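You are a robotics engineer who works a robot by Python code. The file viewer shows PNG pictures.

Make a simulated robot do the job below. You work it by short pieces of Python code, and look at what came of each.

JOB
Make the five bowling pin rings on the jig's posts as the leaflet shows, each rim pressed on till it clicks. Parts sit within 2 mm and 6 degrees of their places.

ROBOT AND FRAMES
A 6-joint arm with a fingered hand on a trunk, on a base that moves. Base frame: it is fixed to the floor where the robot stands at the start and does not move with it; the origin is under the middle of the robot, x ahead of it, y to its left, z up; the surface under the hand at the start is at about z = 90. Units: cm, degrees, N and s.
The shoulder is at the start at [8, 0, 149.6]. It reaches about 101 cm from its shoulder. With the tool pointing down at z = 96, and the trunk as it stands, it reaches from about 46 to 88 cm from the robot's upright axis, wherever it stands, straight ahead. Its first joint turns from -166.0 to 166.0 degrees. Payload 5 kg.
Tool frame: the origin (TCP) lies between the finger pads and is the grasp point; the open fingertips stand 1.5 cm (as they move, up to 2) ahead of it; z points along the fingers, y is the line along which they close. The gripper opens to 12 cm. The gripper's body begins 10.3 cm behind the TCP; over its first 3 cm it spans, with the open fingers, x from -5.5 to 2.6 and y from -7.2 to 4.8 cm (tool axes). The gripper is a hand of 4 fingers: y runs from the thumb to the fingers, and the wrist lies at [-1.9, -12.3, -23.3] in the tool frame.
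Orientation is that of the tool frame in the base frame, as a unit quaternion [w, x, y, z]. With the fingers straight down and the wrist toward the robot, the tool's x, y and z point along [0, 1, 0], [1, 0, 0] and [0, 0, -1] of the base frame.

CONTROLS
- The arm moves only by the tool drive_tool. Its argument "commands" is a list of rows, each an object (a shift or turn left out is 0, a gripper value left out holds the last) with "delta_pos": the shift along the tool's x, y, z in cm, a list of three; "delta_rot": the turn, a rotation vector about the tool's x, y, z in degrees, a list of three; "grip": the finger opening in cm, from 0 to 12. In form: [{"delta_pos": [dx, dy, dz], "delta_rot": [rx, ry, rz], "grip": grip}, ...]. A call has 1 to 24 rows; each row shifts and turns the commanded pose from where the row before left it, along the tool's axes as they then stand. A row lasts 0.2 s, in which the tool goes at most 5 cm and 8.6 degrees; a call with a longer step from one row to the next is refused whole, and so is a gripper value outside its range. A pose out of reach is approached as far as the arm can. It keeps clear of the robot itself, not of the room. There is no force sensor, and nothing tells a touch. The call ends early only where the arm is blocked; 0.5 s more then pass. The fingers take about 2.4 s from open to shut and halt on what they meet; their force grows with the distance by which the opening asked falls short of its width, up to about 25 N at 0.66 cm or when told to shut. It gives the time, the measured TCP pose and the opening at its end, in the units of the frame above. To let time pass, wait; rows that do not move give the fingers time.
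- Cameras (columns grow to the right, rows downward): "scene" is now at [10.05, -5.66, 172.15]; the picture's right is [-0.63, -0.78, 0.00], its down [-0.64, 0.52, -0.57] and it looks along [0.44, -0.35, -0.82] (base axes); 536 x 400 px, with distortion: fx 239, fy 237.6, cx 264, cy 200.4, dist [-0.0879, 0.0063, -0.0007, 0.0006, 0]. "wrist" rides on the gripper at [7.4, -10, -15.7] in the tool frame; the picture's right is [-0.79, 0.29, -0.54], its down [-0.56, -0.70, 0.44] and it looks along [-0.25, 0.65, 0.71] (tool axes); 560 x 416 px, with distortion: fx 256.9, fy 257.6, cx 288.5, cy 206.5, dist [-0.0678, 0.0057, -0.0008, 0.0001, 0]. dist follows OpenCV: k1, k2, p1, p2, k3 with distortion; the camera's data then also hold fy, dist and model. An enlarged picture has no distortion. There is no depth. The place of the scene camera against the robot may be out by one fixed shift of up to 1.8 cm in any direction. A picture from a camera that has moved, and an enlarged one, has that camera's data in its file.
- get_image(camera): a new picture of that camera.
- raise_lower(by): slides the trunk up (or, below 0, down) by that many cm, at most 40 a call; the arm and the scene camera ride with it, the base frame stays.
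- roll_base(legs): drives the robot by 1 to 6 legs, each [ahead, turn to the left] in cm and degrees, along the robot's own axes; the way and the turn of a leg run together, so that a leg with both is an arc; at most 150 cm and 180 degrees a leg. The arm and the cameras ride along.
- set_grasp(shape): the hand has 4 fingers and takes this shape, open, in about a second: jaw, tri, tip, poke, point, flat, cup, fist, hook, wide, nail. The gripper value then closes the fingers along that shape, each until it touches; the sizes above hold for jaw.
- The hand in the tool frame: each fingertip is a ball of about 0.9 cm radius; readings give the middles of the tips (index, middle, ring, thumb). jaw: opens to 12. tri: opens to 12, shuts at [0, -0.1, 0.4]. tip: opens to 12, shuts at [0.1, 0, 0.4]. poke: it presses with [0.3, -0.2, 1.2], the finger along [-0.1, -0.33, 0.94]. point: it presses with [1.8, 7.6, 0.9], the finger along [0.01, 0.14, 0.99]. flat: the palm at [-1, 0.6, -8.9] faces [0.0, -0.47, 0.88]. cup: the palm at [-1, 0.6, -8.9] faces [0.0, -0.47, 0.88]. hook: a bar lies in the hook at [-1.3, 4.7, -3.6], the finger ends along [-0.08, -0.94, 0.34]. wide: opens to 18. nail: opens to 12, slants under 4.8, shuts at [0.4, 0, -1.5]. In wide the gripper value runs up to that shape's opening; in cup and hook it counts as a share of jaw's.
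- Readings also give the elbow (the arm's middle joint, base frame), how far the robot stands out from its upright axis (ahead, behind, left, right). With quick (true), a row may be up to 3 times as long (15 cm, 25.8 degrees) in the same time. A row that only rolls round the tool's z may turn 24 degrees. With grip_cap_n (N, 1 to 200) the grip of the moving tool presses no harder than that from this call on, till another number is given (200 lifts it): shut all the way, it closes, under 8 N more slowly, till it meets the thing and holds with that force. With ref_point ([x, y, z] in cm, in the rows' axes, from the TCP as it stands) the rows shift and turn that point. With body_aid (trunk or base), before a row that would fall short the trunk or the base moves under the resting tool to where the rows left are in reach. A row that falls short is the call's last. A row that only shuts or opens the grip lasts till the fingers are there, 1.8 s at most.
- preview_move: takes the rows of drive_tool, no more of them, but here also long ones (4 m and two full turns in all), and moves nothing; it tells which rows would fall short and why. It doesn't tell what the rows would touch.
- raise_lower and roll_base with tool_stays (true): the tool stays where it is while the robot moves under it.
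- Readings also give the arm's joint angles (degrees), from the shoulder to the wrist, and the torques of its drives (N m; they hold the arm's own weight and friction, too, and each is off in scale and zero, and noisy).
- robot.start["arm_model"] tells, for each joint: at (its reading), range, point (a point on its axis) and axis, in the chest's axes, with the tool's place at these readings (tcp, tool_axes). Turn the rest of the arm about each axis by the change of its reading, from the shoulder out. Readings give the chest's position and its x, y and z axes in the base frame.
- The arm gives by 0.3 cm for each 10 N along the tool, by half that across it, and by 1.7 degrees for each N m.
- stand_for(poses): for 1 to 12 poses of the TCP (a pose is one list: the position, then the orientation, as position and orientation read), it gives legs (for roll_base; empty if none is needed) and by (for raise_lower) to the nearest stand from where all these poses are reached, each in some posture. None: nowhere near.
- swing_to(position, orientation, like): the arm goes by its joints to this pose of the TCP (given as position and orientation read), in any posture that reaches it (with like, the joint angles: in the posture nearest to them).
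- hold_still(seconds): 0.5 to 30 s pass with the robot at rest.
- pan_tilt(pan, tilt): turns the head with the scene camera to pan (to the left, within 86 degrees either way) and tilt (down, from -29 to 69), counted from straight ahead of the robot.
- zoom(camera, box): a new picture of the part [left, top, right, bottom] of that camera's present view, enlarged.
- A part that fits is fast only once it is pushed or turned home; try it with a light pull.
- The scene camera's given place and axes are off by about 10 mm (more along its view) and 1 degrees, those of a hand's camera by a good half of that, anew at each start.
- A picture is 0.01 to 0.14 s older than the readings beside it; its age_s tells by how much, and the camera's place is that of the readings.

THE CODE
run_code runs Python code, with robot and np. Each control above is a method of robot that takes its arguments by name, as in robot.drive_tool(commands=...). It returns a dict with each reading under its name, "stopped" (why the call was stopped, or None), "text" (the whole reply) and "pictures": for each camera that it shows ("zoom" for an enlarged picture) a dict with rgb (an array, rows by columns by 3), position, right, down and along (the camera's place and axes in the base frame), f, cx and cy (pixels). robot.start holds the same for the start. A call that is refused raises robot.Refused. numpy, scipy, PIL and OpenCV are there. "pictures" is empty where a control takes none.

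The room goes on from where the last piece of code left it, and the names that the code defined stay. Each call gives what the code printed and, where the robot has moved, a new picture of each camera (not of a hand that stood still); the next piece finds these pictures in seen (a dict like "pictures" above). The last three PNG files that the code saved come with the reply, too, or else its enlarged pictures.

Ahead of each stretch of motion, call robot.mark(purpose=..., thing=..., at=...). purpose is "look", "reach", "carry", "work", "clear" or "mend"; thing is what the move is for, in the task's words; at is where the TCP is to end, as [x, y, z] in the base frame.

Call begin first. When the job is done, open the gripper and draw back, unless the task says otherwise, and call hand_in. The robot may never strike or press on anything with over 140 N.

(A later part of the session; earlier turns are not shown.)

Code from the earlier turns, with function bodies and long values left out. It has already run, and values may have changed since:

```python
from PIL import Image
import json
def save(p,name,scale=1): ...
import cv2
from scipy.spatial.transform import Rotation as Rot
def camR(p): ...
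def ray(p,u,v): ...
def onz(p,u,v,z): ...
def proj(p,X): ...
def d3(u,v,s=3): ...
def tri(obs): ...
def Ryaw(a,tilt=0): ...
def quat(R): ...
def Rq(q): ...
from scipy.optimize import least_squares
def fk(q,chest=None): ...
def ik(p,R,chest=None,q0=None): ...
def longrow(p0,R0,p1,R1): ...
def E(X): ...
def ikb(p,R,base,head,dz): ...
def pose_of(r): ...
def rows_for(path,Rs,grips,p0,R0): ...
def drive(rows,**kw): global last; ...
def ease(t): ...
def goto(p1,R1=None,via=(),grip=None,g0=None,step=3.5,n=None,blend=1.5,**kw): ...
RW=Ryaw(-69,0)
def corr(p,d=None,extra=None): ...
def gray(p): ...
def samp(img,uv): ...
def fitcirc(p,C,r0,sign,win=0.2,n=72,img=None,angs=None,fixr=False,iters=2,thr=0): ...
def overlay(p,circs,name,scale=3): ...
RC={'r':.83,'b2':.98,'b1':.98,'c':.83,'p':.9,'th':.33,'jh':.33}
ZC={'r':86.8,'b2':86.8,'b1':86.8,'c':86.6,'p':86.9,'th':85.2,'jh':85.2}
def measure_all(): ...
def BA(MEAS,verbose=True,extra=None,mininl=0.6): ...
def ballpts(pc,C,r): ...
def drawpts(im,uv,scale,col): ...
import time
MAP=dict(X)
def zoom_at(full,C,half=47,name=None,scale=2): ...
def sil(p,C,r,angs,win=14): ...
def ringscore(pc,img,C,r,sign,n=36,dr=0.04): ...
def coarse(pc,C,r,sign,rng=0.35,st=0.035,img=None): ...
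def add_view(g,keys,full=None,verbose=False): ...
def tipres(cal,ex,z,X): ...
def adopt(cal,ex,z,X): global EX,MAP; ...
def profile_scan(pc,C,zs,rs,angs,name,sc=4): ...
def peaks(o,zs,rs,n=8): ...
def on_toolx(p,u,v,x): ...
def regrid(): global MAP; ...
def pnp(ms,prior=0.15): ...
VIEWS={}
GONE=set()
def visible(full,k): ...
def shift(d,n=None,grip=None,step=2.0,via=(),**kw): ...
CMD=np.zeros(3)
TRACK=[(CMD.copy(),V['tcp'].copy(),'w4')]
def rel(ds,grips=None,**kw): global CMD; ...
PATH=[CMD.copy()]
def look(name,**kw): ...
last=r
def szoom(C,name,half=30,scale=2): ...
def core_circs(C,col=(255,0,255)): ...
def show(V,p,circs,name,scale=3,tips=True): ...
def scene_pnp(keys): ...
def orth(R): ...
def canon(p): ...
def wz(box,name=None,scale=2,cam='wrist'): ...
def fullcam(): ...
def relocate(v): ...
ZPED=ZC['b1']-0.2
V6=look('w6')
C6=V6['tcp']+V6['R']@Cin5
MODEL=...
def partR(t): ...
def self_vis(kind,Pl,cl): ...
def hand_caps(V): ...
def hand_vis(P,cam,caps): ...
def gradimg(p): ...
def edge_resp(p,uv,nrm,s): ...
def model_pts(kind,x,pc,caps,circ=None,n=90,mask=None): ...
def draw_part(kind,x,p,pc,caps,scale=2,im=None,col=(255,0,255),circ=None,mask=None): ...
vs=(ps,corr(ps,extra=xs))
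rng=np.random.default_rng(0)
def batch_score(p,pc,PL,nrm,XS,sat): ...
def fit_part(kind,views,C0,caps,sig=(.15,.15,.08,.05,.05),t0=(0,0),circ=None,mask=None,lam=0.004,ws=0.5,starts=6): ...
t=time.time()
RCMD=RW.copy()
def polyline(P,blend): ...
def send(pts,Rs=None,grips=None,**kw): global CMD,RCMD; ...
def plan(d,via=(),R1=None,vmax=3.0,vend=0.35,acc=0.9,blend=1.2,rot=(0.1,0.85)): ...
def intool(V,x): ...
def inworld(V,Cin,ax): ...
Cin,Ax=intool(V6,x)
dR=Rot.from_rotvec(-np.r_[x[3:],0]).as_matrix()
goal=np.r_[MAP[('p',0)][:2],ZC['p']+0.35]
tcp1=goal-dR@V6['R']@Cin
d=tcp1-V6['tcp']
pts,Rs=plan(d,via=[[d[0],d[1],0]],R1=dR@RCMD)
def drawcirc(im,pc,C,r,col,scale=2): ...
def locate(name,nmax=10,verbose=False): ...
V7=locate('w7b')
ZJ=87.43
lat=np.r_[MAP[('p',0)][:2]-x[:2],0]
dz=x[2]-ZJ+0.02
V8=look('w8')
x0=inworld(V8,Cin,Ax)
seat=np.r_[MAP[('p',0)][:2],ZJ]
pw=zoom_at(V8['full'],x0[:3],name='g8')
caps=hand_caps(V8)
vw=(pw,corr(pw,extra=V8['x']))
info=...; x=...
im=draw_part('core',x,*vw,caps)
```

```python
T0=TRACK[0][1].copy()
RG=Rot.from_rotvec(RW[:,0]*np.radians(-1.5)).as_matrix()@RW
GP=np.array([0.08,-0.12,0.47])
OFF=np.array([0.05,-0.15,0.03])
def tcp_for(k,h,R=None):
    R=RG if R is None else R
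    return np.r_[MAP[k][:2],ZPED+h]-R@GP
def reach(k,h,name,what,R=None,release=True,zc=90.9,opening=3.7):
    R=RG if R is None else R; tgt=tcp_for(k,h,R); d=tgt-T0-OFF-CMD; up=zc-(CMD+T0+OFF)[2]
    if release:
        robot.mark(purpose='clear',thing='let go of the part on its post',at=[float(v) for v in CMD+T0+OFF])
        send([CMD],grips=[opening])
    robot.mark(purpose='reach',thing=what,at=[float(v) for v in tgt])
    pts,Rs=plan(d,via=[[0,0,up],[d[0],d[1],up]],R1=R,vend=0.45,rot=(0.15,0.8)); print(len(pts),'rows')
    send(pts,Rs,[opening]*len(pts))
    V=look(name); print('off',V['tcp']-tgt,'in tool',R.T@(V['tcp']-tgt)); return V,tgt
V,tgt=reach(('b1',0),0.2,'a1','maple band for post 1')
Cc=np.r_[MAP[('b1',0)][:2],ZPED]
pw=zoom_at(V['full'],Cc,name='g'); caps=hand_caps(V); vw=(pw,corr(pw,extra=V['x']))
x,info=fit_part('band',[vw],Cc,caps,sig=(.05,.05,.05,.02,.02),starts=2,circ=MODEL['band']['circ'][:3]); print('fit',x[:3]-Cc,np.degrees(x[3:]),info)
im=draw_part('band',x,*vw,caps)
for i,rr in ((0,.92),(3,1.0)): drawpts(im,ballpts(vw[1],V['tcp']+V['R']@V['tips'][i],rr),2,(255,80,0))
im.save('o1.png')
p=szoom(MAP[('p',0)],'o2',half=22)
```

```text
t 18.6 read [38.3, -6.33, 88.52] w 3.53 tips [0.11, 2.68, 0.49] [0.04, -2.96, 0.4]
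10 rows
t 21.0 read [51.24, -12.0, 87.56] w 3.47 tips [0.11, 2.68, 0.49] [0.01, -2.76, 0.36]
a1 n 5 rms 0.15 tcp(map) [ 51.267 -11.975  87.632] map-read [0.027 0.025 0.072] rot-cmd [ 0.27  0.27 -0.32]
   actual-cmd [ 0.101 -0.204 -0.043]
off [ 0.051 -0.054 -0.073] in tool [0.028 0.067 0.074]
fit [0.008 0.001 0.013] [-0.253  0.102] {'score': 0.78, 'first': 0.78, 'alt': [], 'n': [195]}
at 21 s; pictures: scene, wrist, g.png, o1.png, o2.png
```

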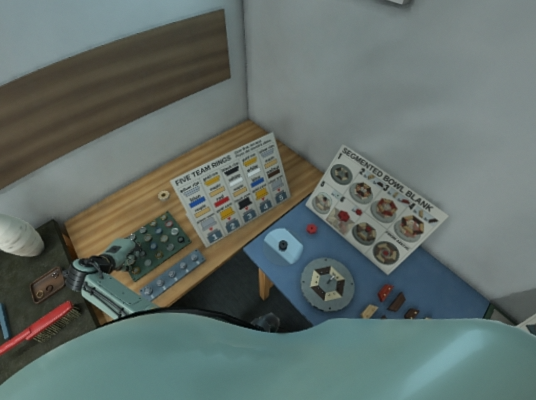

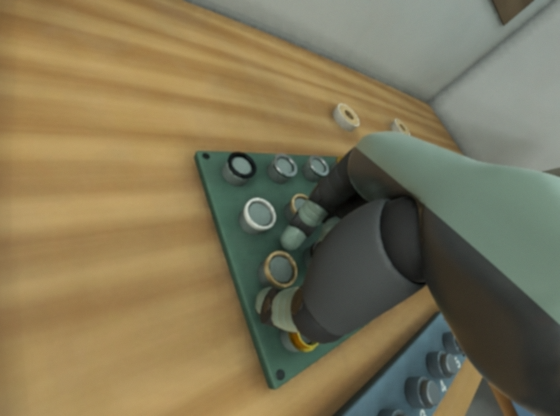

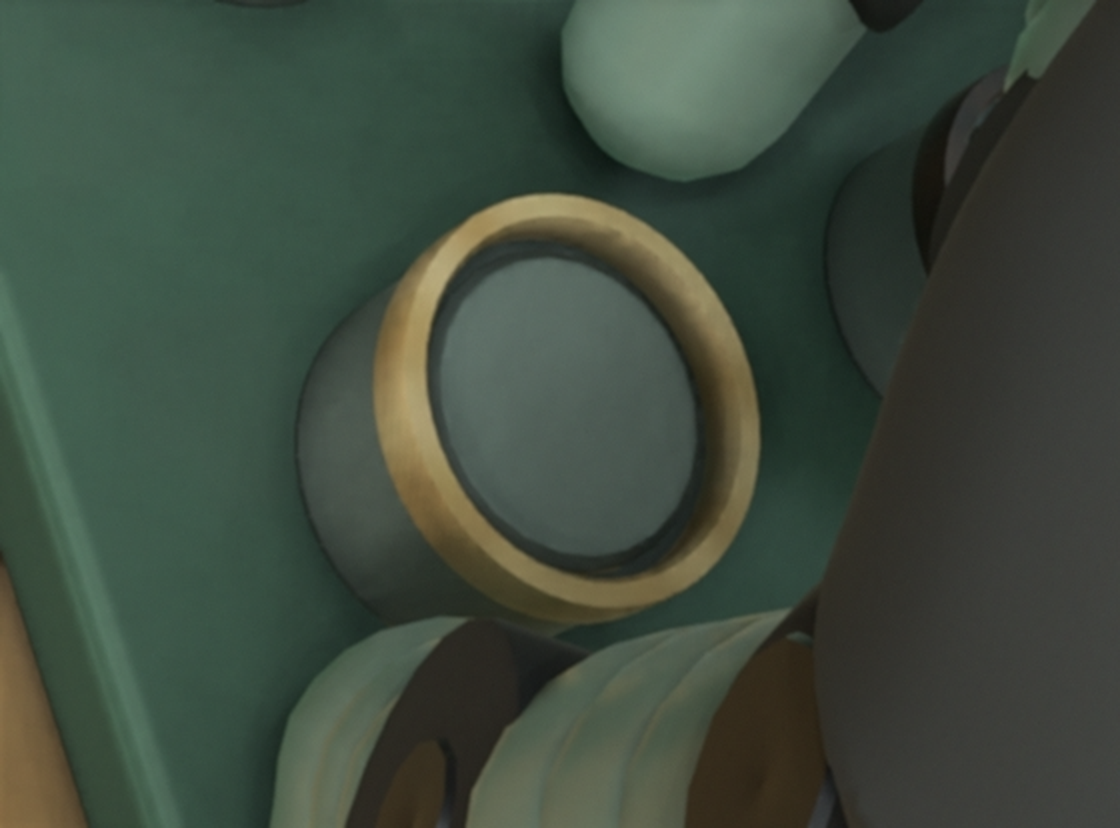

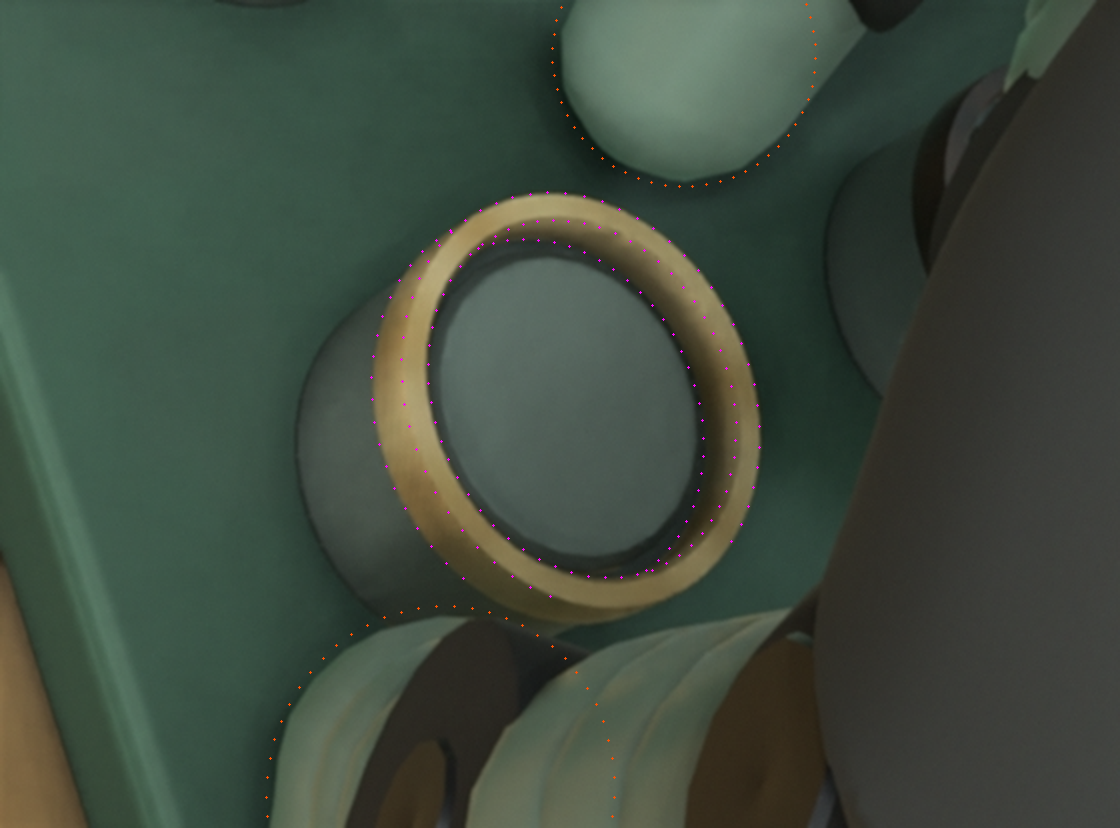

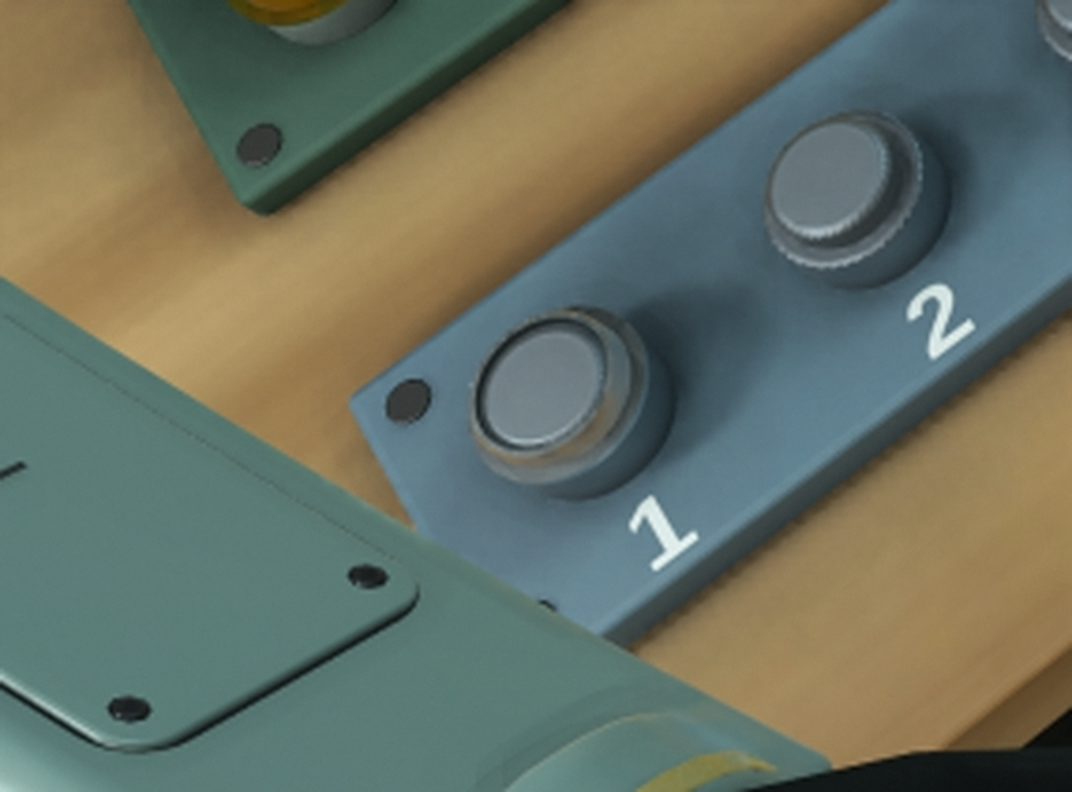

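```python
SKEYS=[('p',2),('p',3),('p',4),('jh',1),('jh',3),('jh',0),('th',3),('th',1),('th',2),('r',4),('b1',4),('b2',4),('th',0)]
def scene_pnp(keys=None,verbose=False):
    fs=dict(robot.get_image(camera='scene')['pictures']['scene']);fs['cam']='scene'; ms=[]
    for k in (keys or SKEYS):
        if k in GONE: continue
        p=zoom_at(fs,MAP[k],half=44); pc=corr(p); sg=1 if k[0] in('th','jh') else -1
        gr,S=coarse(pc,MAP[k],RC[k[0]],sg,rng=0.3,st=0.05); i,j=np.unravel_index(np.argmax(S),S.shape)
        f=fitcirc(pc,MAP[k]+[gr[i],gr[j],0],RC[k[0]],sg,win=0.1)
        if f is not None and f['inl']>.75 and abs(f['r']-RC[k[0]])<0.04: ms.append(('s',p,k,f['uv'],f))
    x,rms=pnp(ms); print('scene n',len(ms),'rms %.2f'%rms); return fs,x
def inhand(V,kind,Cin,Ax,sig,name='o1',scene=False,circ=None,starts=3):
    x0=inworld(V,Cin,Ax); caps=hand_caps(V); pw=zoom_at(V['full'],x0[:3]); vv=[(pw,corr(pw,extra=V['x']))]; V['pw']=pw
    if scene:
        fs,xs=scene_pnp(); ps=zoom_at(fs,x0[:3],half=22); vv.append((ps,corr(ps,extra=xs)))
    x,info=fit_part(kind,vv,x0[:3],caps,sig=sig,t0=x0[3:],starts=starts,circ=circ)
    C,A=intool(V,x); print(kind,'at',x[:3],'tilt',np.degrees(x[3:]).round(1),'in tool',C,info)
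    ims=[np.asarray(draw_part(kind,x,*v,caps,circ=circ)) for v in vv]
    if scene: ims=[ims[0][20:812,200:950],ims[1][:792,200:900]]; im=Image.fromarray(np.hstack(ims))
    else: im=Image.fromarray(ims[0])
    if name: im.save(name+'.png')
    V['im']=im; V['vv']=vv
    return x,C,A
r=send([CMD],grips=[0],grip_cap_n=5)
V=look('a1g'); Cin,Ax=intool(V,np.r_[Cc,0,0]); print('nominal in tool',Cin)
x,Cin,Ax=inhand(V,'band',Cin,Ax,(.1,.1,.04,.03,.03),'o1',circ=MODEL['band']['circ'][:3]); print('moved on peg',x[:3]-Cc)
robot.mark(purpose='carry',thing='maple band to post 1',at=[38.3,-6.2,88.3])
r=send([CMD+[0,0,z] for z in (.4,1.2,2.2,2.9)])
V=look('a1l'); GONE.add(('b1',0))
x,Cin,Ax=inhand(V,'band',Cin,Ax,(.12,.12,.15,.06,.06),'o2',scene=True)
```

```text
t 22.1 read [51.22, -12.0, 87.57] w 1.85 tips [0.19, 1.66, 0.53] [-0.03, -2.31, 0.41]
a1g n 5 rms 0.25 tcp(map) [ 51.255 -11.98   87.646] map-read [0.035 0.02  0.076] rot-cmd [ 0.26  0.2  -0.31]
   actual-cmd [ 0.089 -0.209 -0.028]
nominal in tool [ 0.065 -0.19   0.611]
band at [ 51.258 -11.87   87.053] tilt [-2.3 -0. ] in tool [ 0.043 -0.114  0.591] {'score': 0.723, 'first': 0.722, 'alt': [], 'n': [150]}
moved on peg [ 0.006 -0.078  0.021]
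t 23.4 read [51.22, -12.08, 90.58] w 0.22 tips [0.32, 1.05, 0.46] [-0.04, -1.19, 0.34]
a1l n 5 rms 0.37 tcp(map) [ 51.194 -12.079  90.504] map-read [-0.026  0.001 -0.076] rot-cmd [ 0.33  0.07 -0.3 ]
   actual-cmd [ 0.029 -0.308 -0.07 ]
scene n 12 rms 1.28
band at [ 51.416 -12.468  90.419] tilt [-2.4  2.1] in tool [0.069 0.44  0.094] {'score': 0.484, 'first': 0.512, 'alt': [0.39], 'n': [97, 63]}
at 23 s; pictures: scene, wrist, o1.png, o2.png
```

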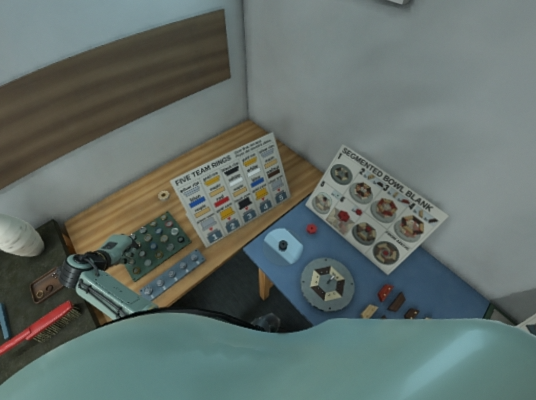

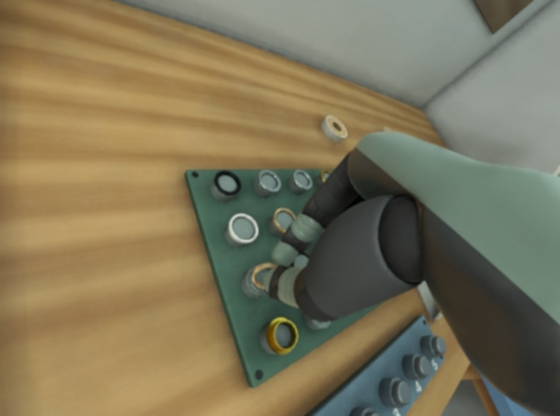

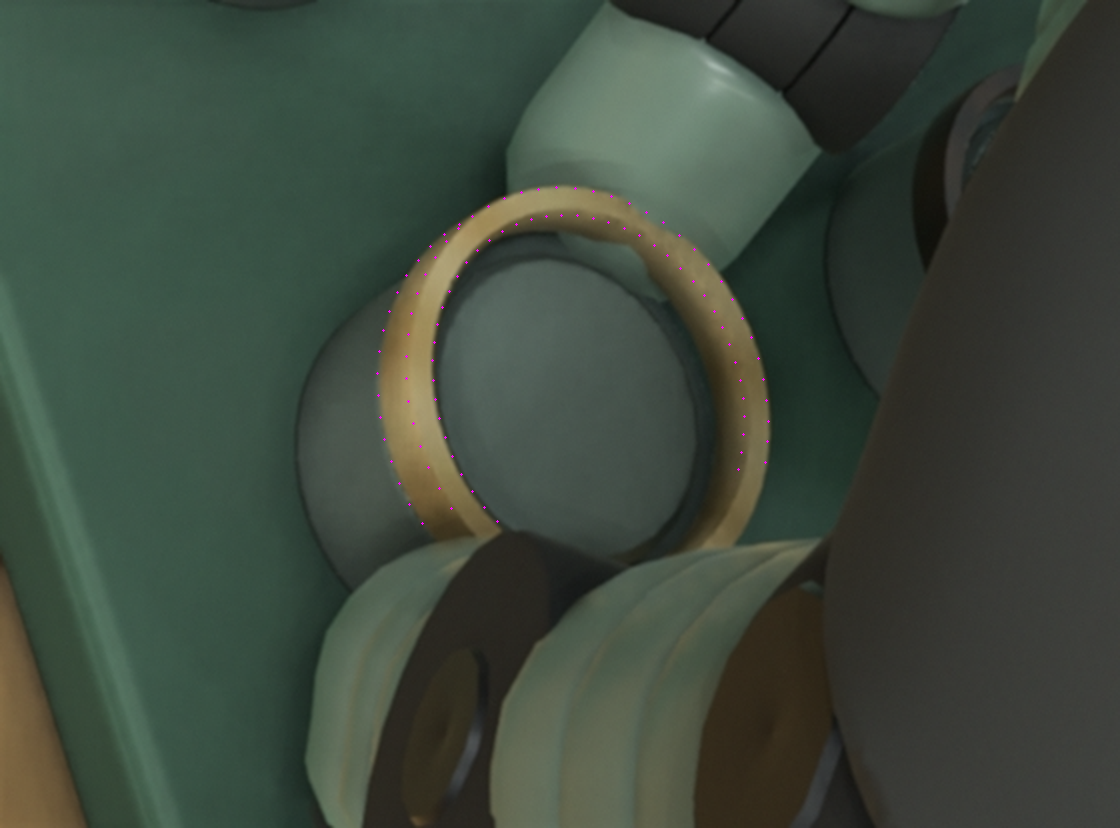

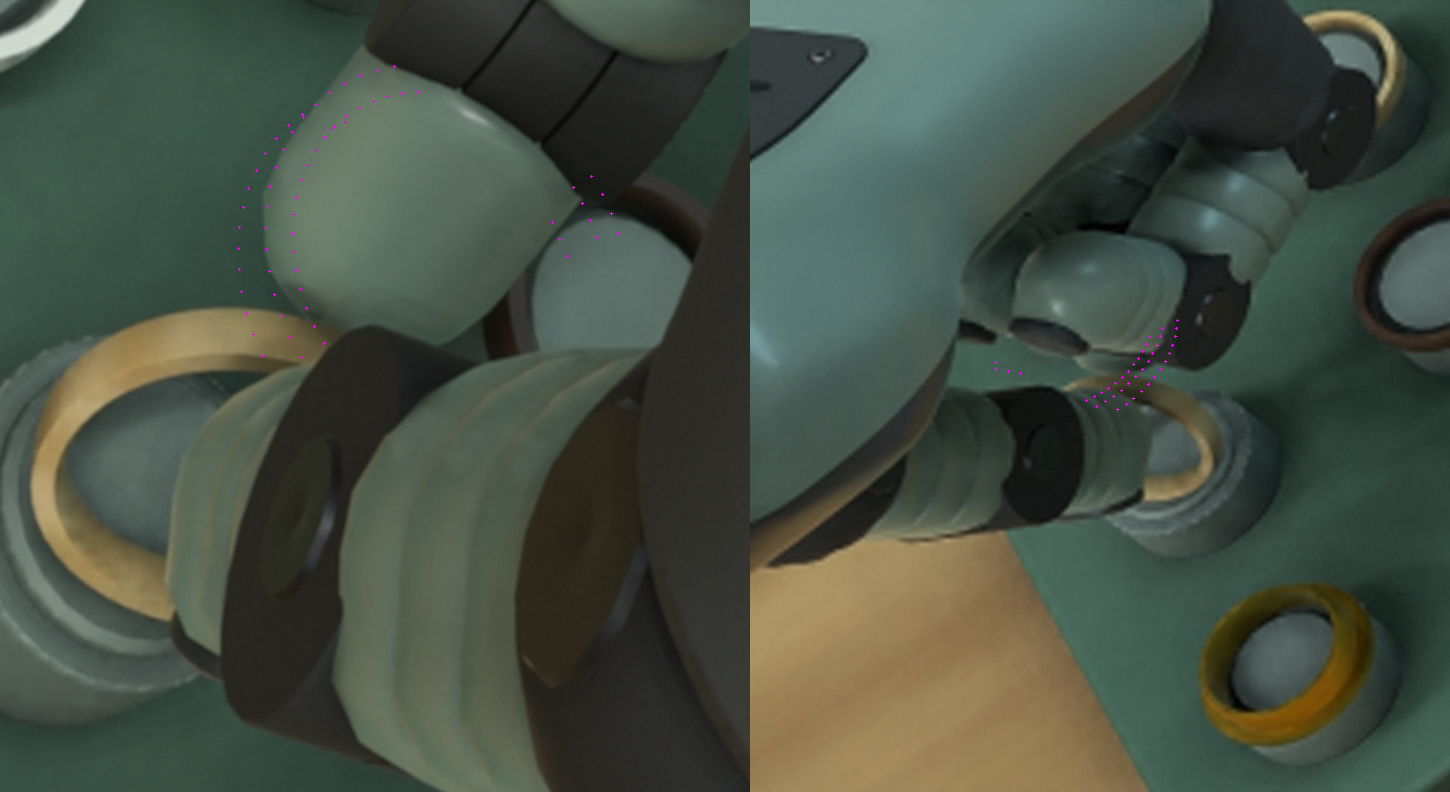

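```python
print(last['text'])
Vl=V; fs,xs=scene_pnp()
Cg=V['tcp']+V['R']@np.array([0,0,1.6])
pw=zoom_at(V['full'],Cg,half=47); ps=zoom_at(fs,Cg,half=18)
save(pw,'o1.png',2); save(ps,'o2.png',2)
Vg=VIEWS['a1g']; im=overlay(Vg['pw'],[],None,2); pc=corr(Vg['pw'],extra=Vg['x'])
for i,rr in ((0,.92),(3,1.0)):
    T=Vg['tcp']+Vg['R']@Vg['tips'][i]; drawpts(im,ballpts(pc,T,rr),2,(255,80,0)); print(RW.T@(T-Cc))
im.save('o3.png')
```

```text
time_s: 23.4
position: [51.22, -12.08, 90.58]
orientation: [0.01, 0.984, 0.18, 0.002]
width: 0.22
shape: tip
fingertips: [[0.32, 1.05, 0.46], [-1.14, -0.46, -5.64], [-3.31, -0.82, -6.65], [-0.04, -1.19, 0.34]]
joint angles: [-23.9, 16.8, 0.0, 82.8, -34.8, -83.5, 65.5]
joint torques: [1.02, 19.27, -1.23, 8.76, -1.16, 0.73, 0.3]
elbow: [10.75, 0.64, 111.64]
joints allow a turn about the tool's z of: [80.0, -170.0]
trunk travel left (down, up): [-77.5, 6.5]
robot x, y, heading: [-11.75, 5.27, -26.6]
stands out: [69.1, 29.6, 33.8, 33.8]
chest position: [-11.85, 5.24, 149.57]
chest axes: [[0.8937, -0.4487, 0.0], [0.4487, 0.8937, 0.0], [0.0, 0.0, 1.0]]
head pan, tilt: [-38.9, 55.5]
scene n 12 rms 1.28
[ 0.115  1.848 -0.119]
[-0.083 -2.124 -0.157]
at 23 s; pictures: o1.png, o2.png, o3.png
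```

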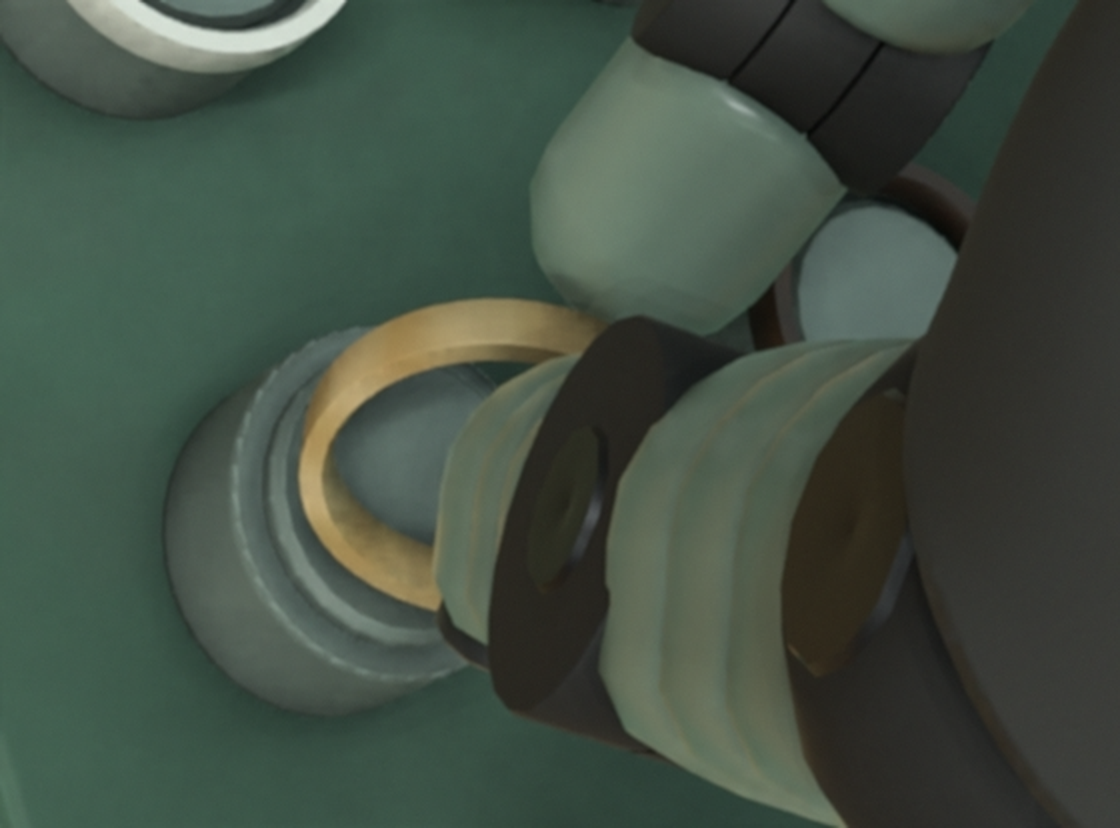

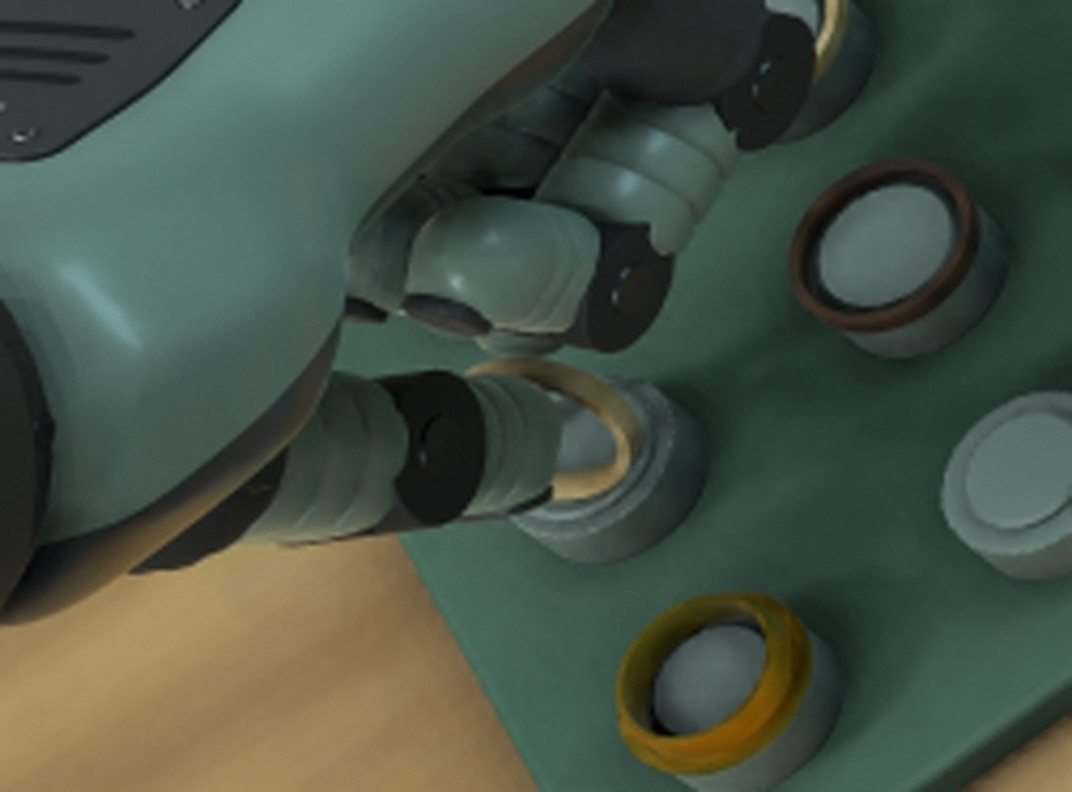

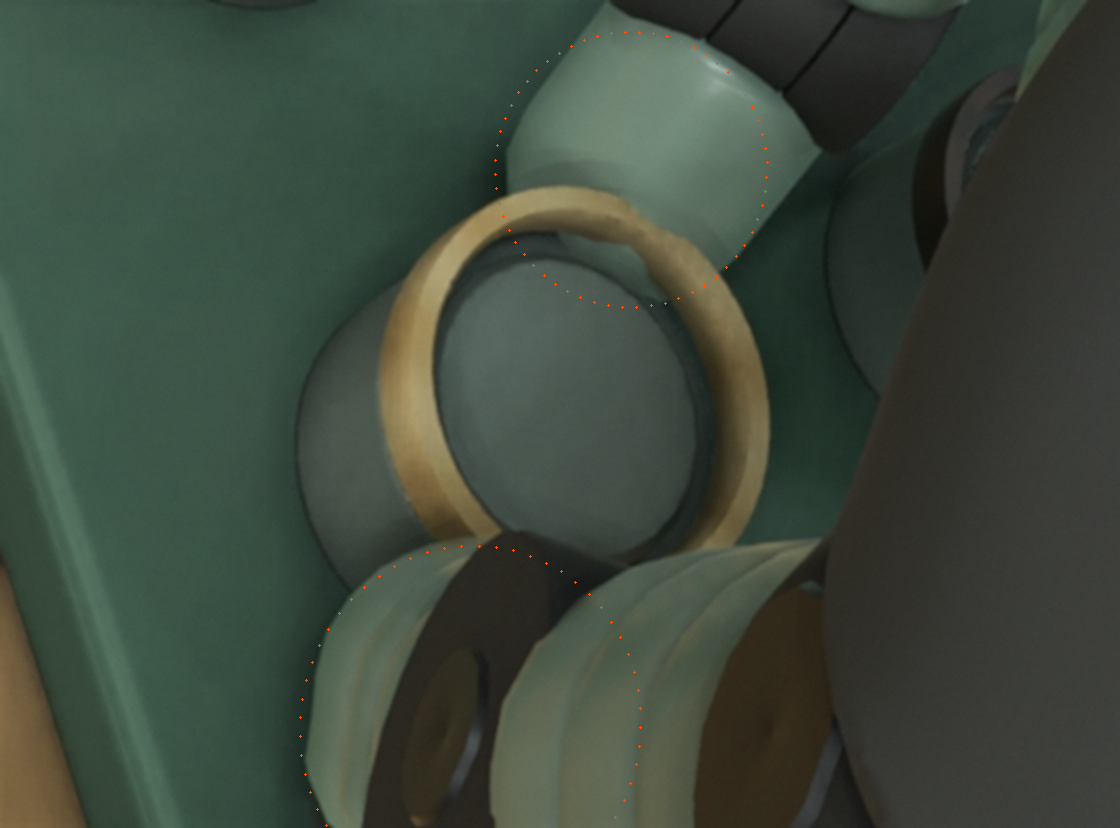

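```python
pcw=corr(pw,extra=V['x']);pcs=corr(ps,extra=xs)
ow=[(600,320),(490,298),(400,318),(330,365),(299,460),(320,530),(380,585),(435,610),(575,357),(480,360),(400,378),(345,420),(333,462),(355,500),(400,530),(435,545)]
os_=[(470,372),(520,357),(580,368),(622,395),(641,440),(625,478),(590,497),(553,498),(560,395),(600,420),(617,450),(600,470),(560,474)]
RAYS=[(pcw['position'],ray(pcw,*d3(*q,2))) for q in ow]+[(pcs['position'],ray(pcs,*d3(*q,2))) for q in os_]
def sdf_band(Pl):
    r=np.hypot(Pl[...,0],Pl[...,1]); a=np.abs(r-1.23)-.1; b=np.abs(Pl[...,2])-.2
    return np.hypot(np.maximum(a,0),np.maximum(b,0))+np.minimum(np.maximum(a,b),0)
def res_sil(x,RAYS):
    Rp=partR(x[3:]); out=[]
    for o,dv in RAYS:
        s=(x[:3]-o)@dv+np.arange(-1.6,1.6,0.01); out.append(sdf_band((o+s[:,None]*dv-x[:3])@Rp).min())
    return np.array(out)
sols=[]
for ang in (-110,-90,-70,-50,50,70,90):
    for dz in (1.2,1.9):
        x0=np.r_[V['tcp']+V['R']@[0,0,dz],(RW[:,0]*np.radians(ang))[:2]]
        s=least_squares(res_sil,x0,args=(RAYS,),diff_step=None,x_scale=.1,method='trf',jac='3-point',loss='soft_l1',f_scale=.03); sols.append((s.cost,s.x))
sols.sort(key=lambda a:a[0])
for c,xx in sols[:4]: print(round(c,4),'centre rel peg (tool axes)',RW.T@(xx[:3]-Cc),'axis',RW.T@partR(xx[3:])[:,2],'in tool',V['R'].T@(xx[:3]-V['tcp']))
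xx=sols[0][1]; Rp=partR(xx[3:]); xb=np.r_[xx[:3]-Rp[:,2]*.2,xx[3:]]
th=np.linspace(0,2*np.pi,360); P=np.vstack([xx[:3]+np.c_[1.33*np.cos(th),1.33*np.sin(th),h+0*th]@Rp.T for h in(-.2,.2)]); lo=P[P[:,2].argmin()];hi=P[P[:,2].argmax()]
print('lowest',RW.T@(lo-Cc),'highest in tool',V['R'].T@(hi-V['tcp']))
draw_part('band',xb,pw,pcw,[]).save('o1.png');draw_part('band',xb,ps,pcs,[]).save('o2.png')
```

```text
0.0072 centre rel peg (tool axes) [-0.109 -0.094 -1.372] axis [-0.053 -0.93  -0.363] in tool [ 0.044 -0.385  2.093]
0.0072 centre rel peg (tool axes) [-0.103 -0.096 -1.377] axis [-0.06  -0.93  -0.362] in tool [ 0.049 -0.386  2.089]
0.0073 centre rel peg (tool axes) [-0.099 -0.1   -1.381] axis [-0.071 -0.932 -0.355] in tool [ 0.054 -0.39   2.084]
0.0073 centre rel peg (tool axes) [-0.097 -0.097 -1.36 ] axis [0.073 0.934 0.35 ] in tool [ 0.056 -0.387  2.106]
lowest [-0.127 -0.39  -0.06 ] highest in tool [ 0.053 -0.062  0.788]
at 23 s; pictures: o1.png, o2.png
```

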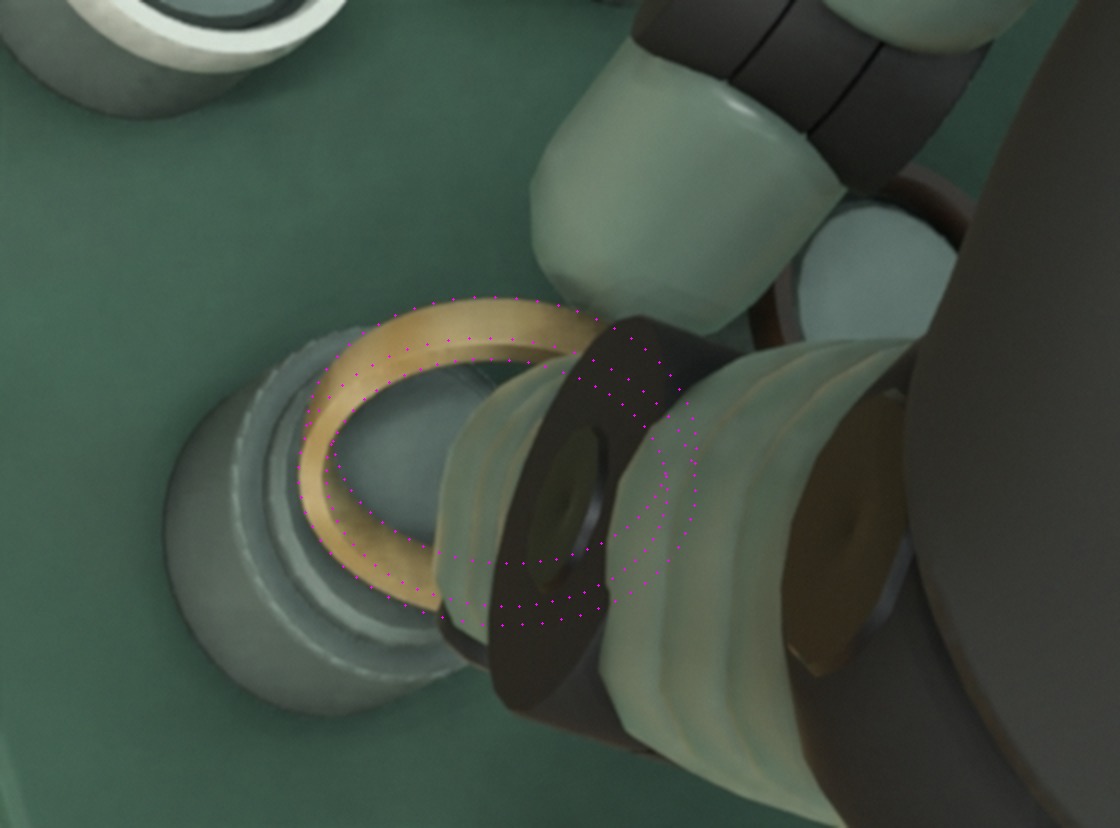

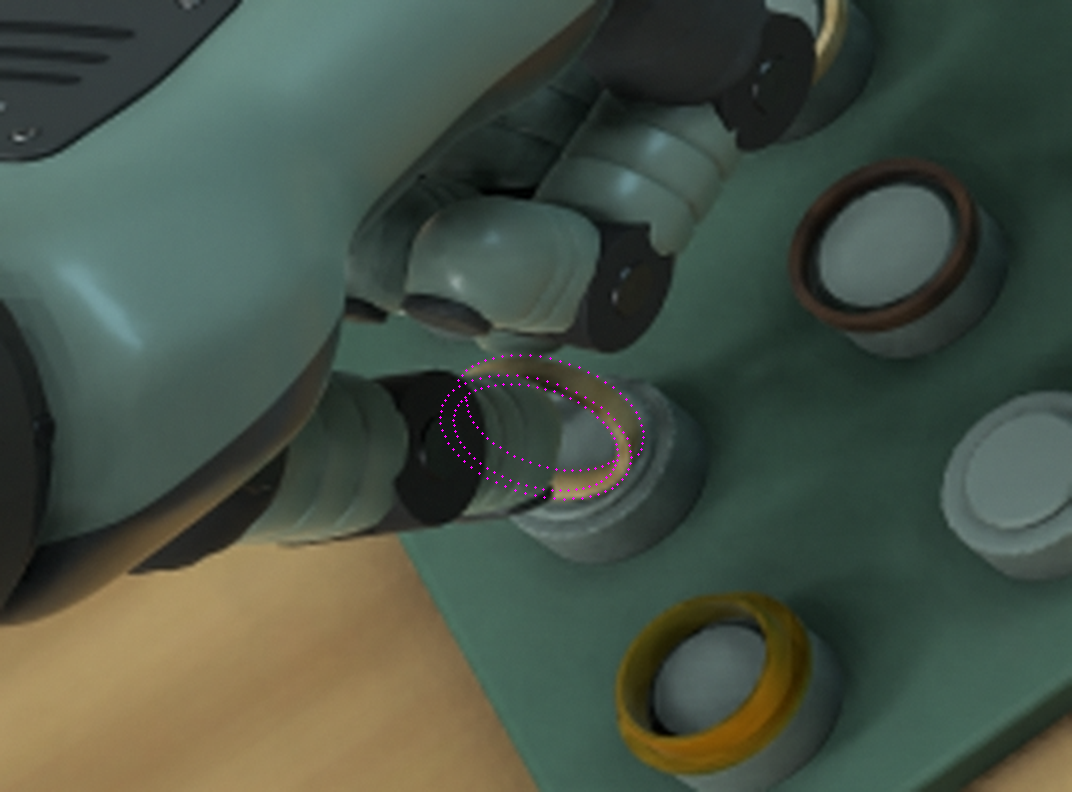

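```python
print(json.dumps({k:last[k] for k in ('width','fingertips')}))
rayd=V['tcp']+V['R']@[0,0,.4]-corr(V['full'],extra=V['x'])['position']; rayd/=np.linalg.norm(rayd)
ps2=zoom_at(fs,V['tcp']+V['R']@[-1,-.3,-2.5],half=14); pc=corr(ps2,extra=xs); print(ps2['f'])
a=np.asarray(ps2['rgb']).astype(float)/255; q=dict(ps2); q['rgb']=(np.clip(a*1.7,0,1)**0.8*255).astype(np.uint8)
im=overlay(q,[],None,3); im.save('o3.png')
for eps,col in ((0,(255,80,0)),(0.3,(0,0,255))):
    for i,rr in ((0,.92),(2,.9),(3,1.0)): drawpts(im,ballpts(pc,V['tcp']+V['R']@V['tips'][i]+eps*rayd,rr),3,col)
im.save('o1.png')
p=zoom_at(V['full'],MAP[('b1',0)]-[0,0,.5]); pc=corr(p,extra=V['x'])
zs=np.arange(85.6,87.5,0.01);rs=np.arange(0.7,1.6,0.01); v=pc['position']-MAP[('b1',0)]; a0=np.degrees(np.arctan2(v[1],v[0]))
print(peaks(profile_scan(pc,MAP[('b1',0)],zs,rs,a0+np.linspace(-85,60,50),''),zs,rs,9),ZPED)
im=overlay(pc,[(Cc,1.25,(255,0,255)),(Cc-[0,0,1.2],1.25,(255,255,0)),(Cc+[0,0,.2],.97,(0,255,255)),(Cc,.97,(255,0,0))],'o2.png',2)
```

```text
{"width": 0.22, "fingertips": [[0.32, 1.05, 0.46], [-1.14, -0.46, -5.64], [-3.31, -0.82, -6.65], [-0.04, -1.19, 0.34]]}
2889.0
[(87.13, 1.02, 11.6), (87.18, 0.92, 11.3), (87.32, 0.7, 11.2), (86.92, 0.78, 11.0), (87.26, 0.85, 10.6), (87.15, 0.7, 10.4), (87.0, 1.25, 10.4), (86.53, 0.7, 10.0), (87.5, 0.86, 9.1)] 87.03142314921897
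at 23 s; pictures: o3.png, o1.png, o2.png
```

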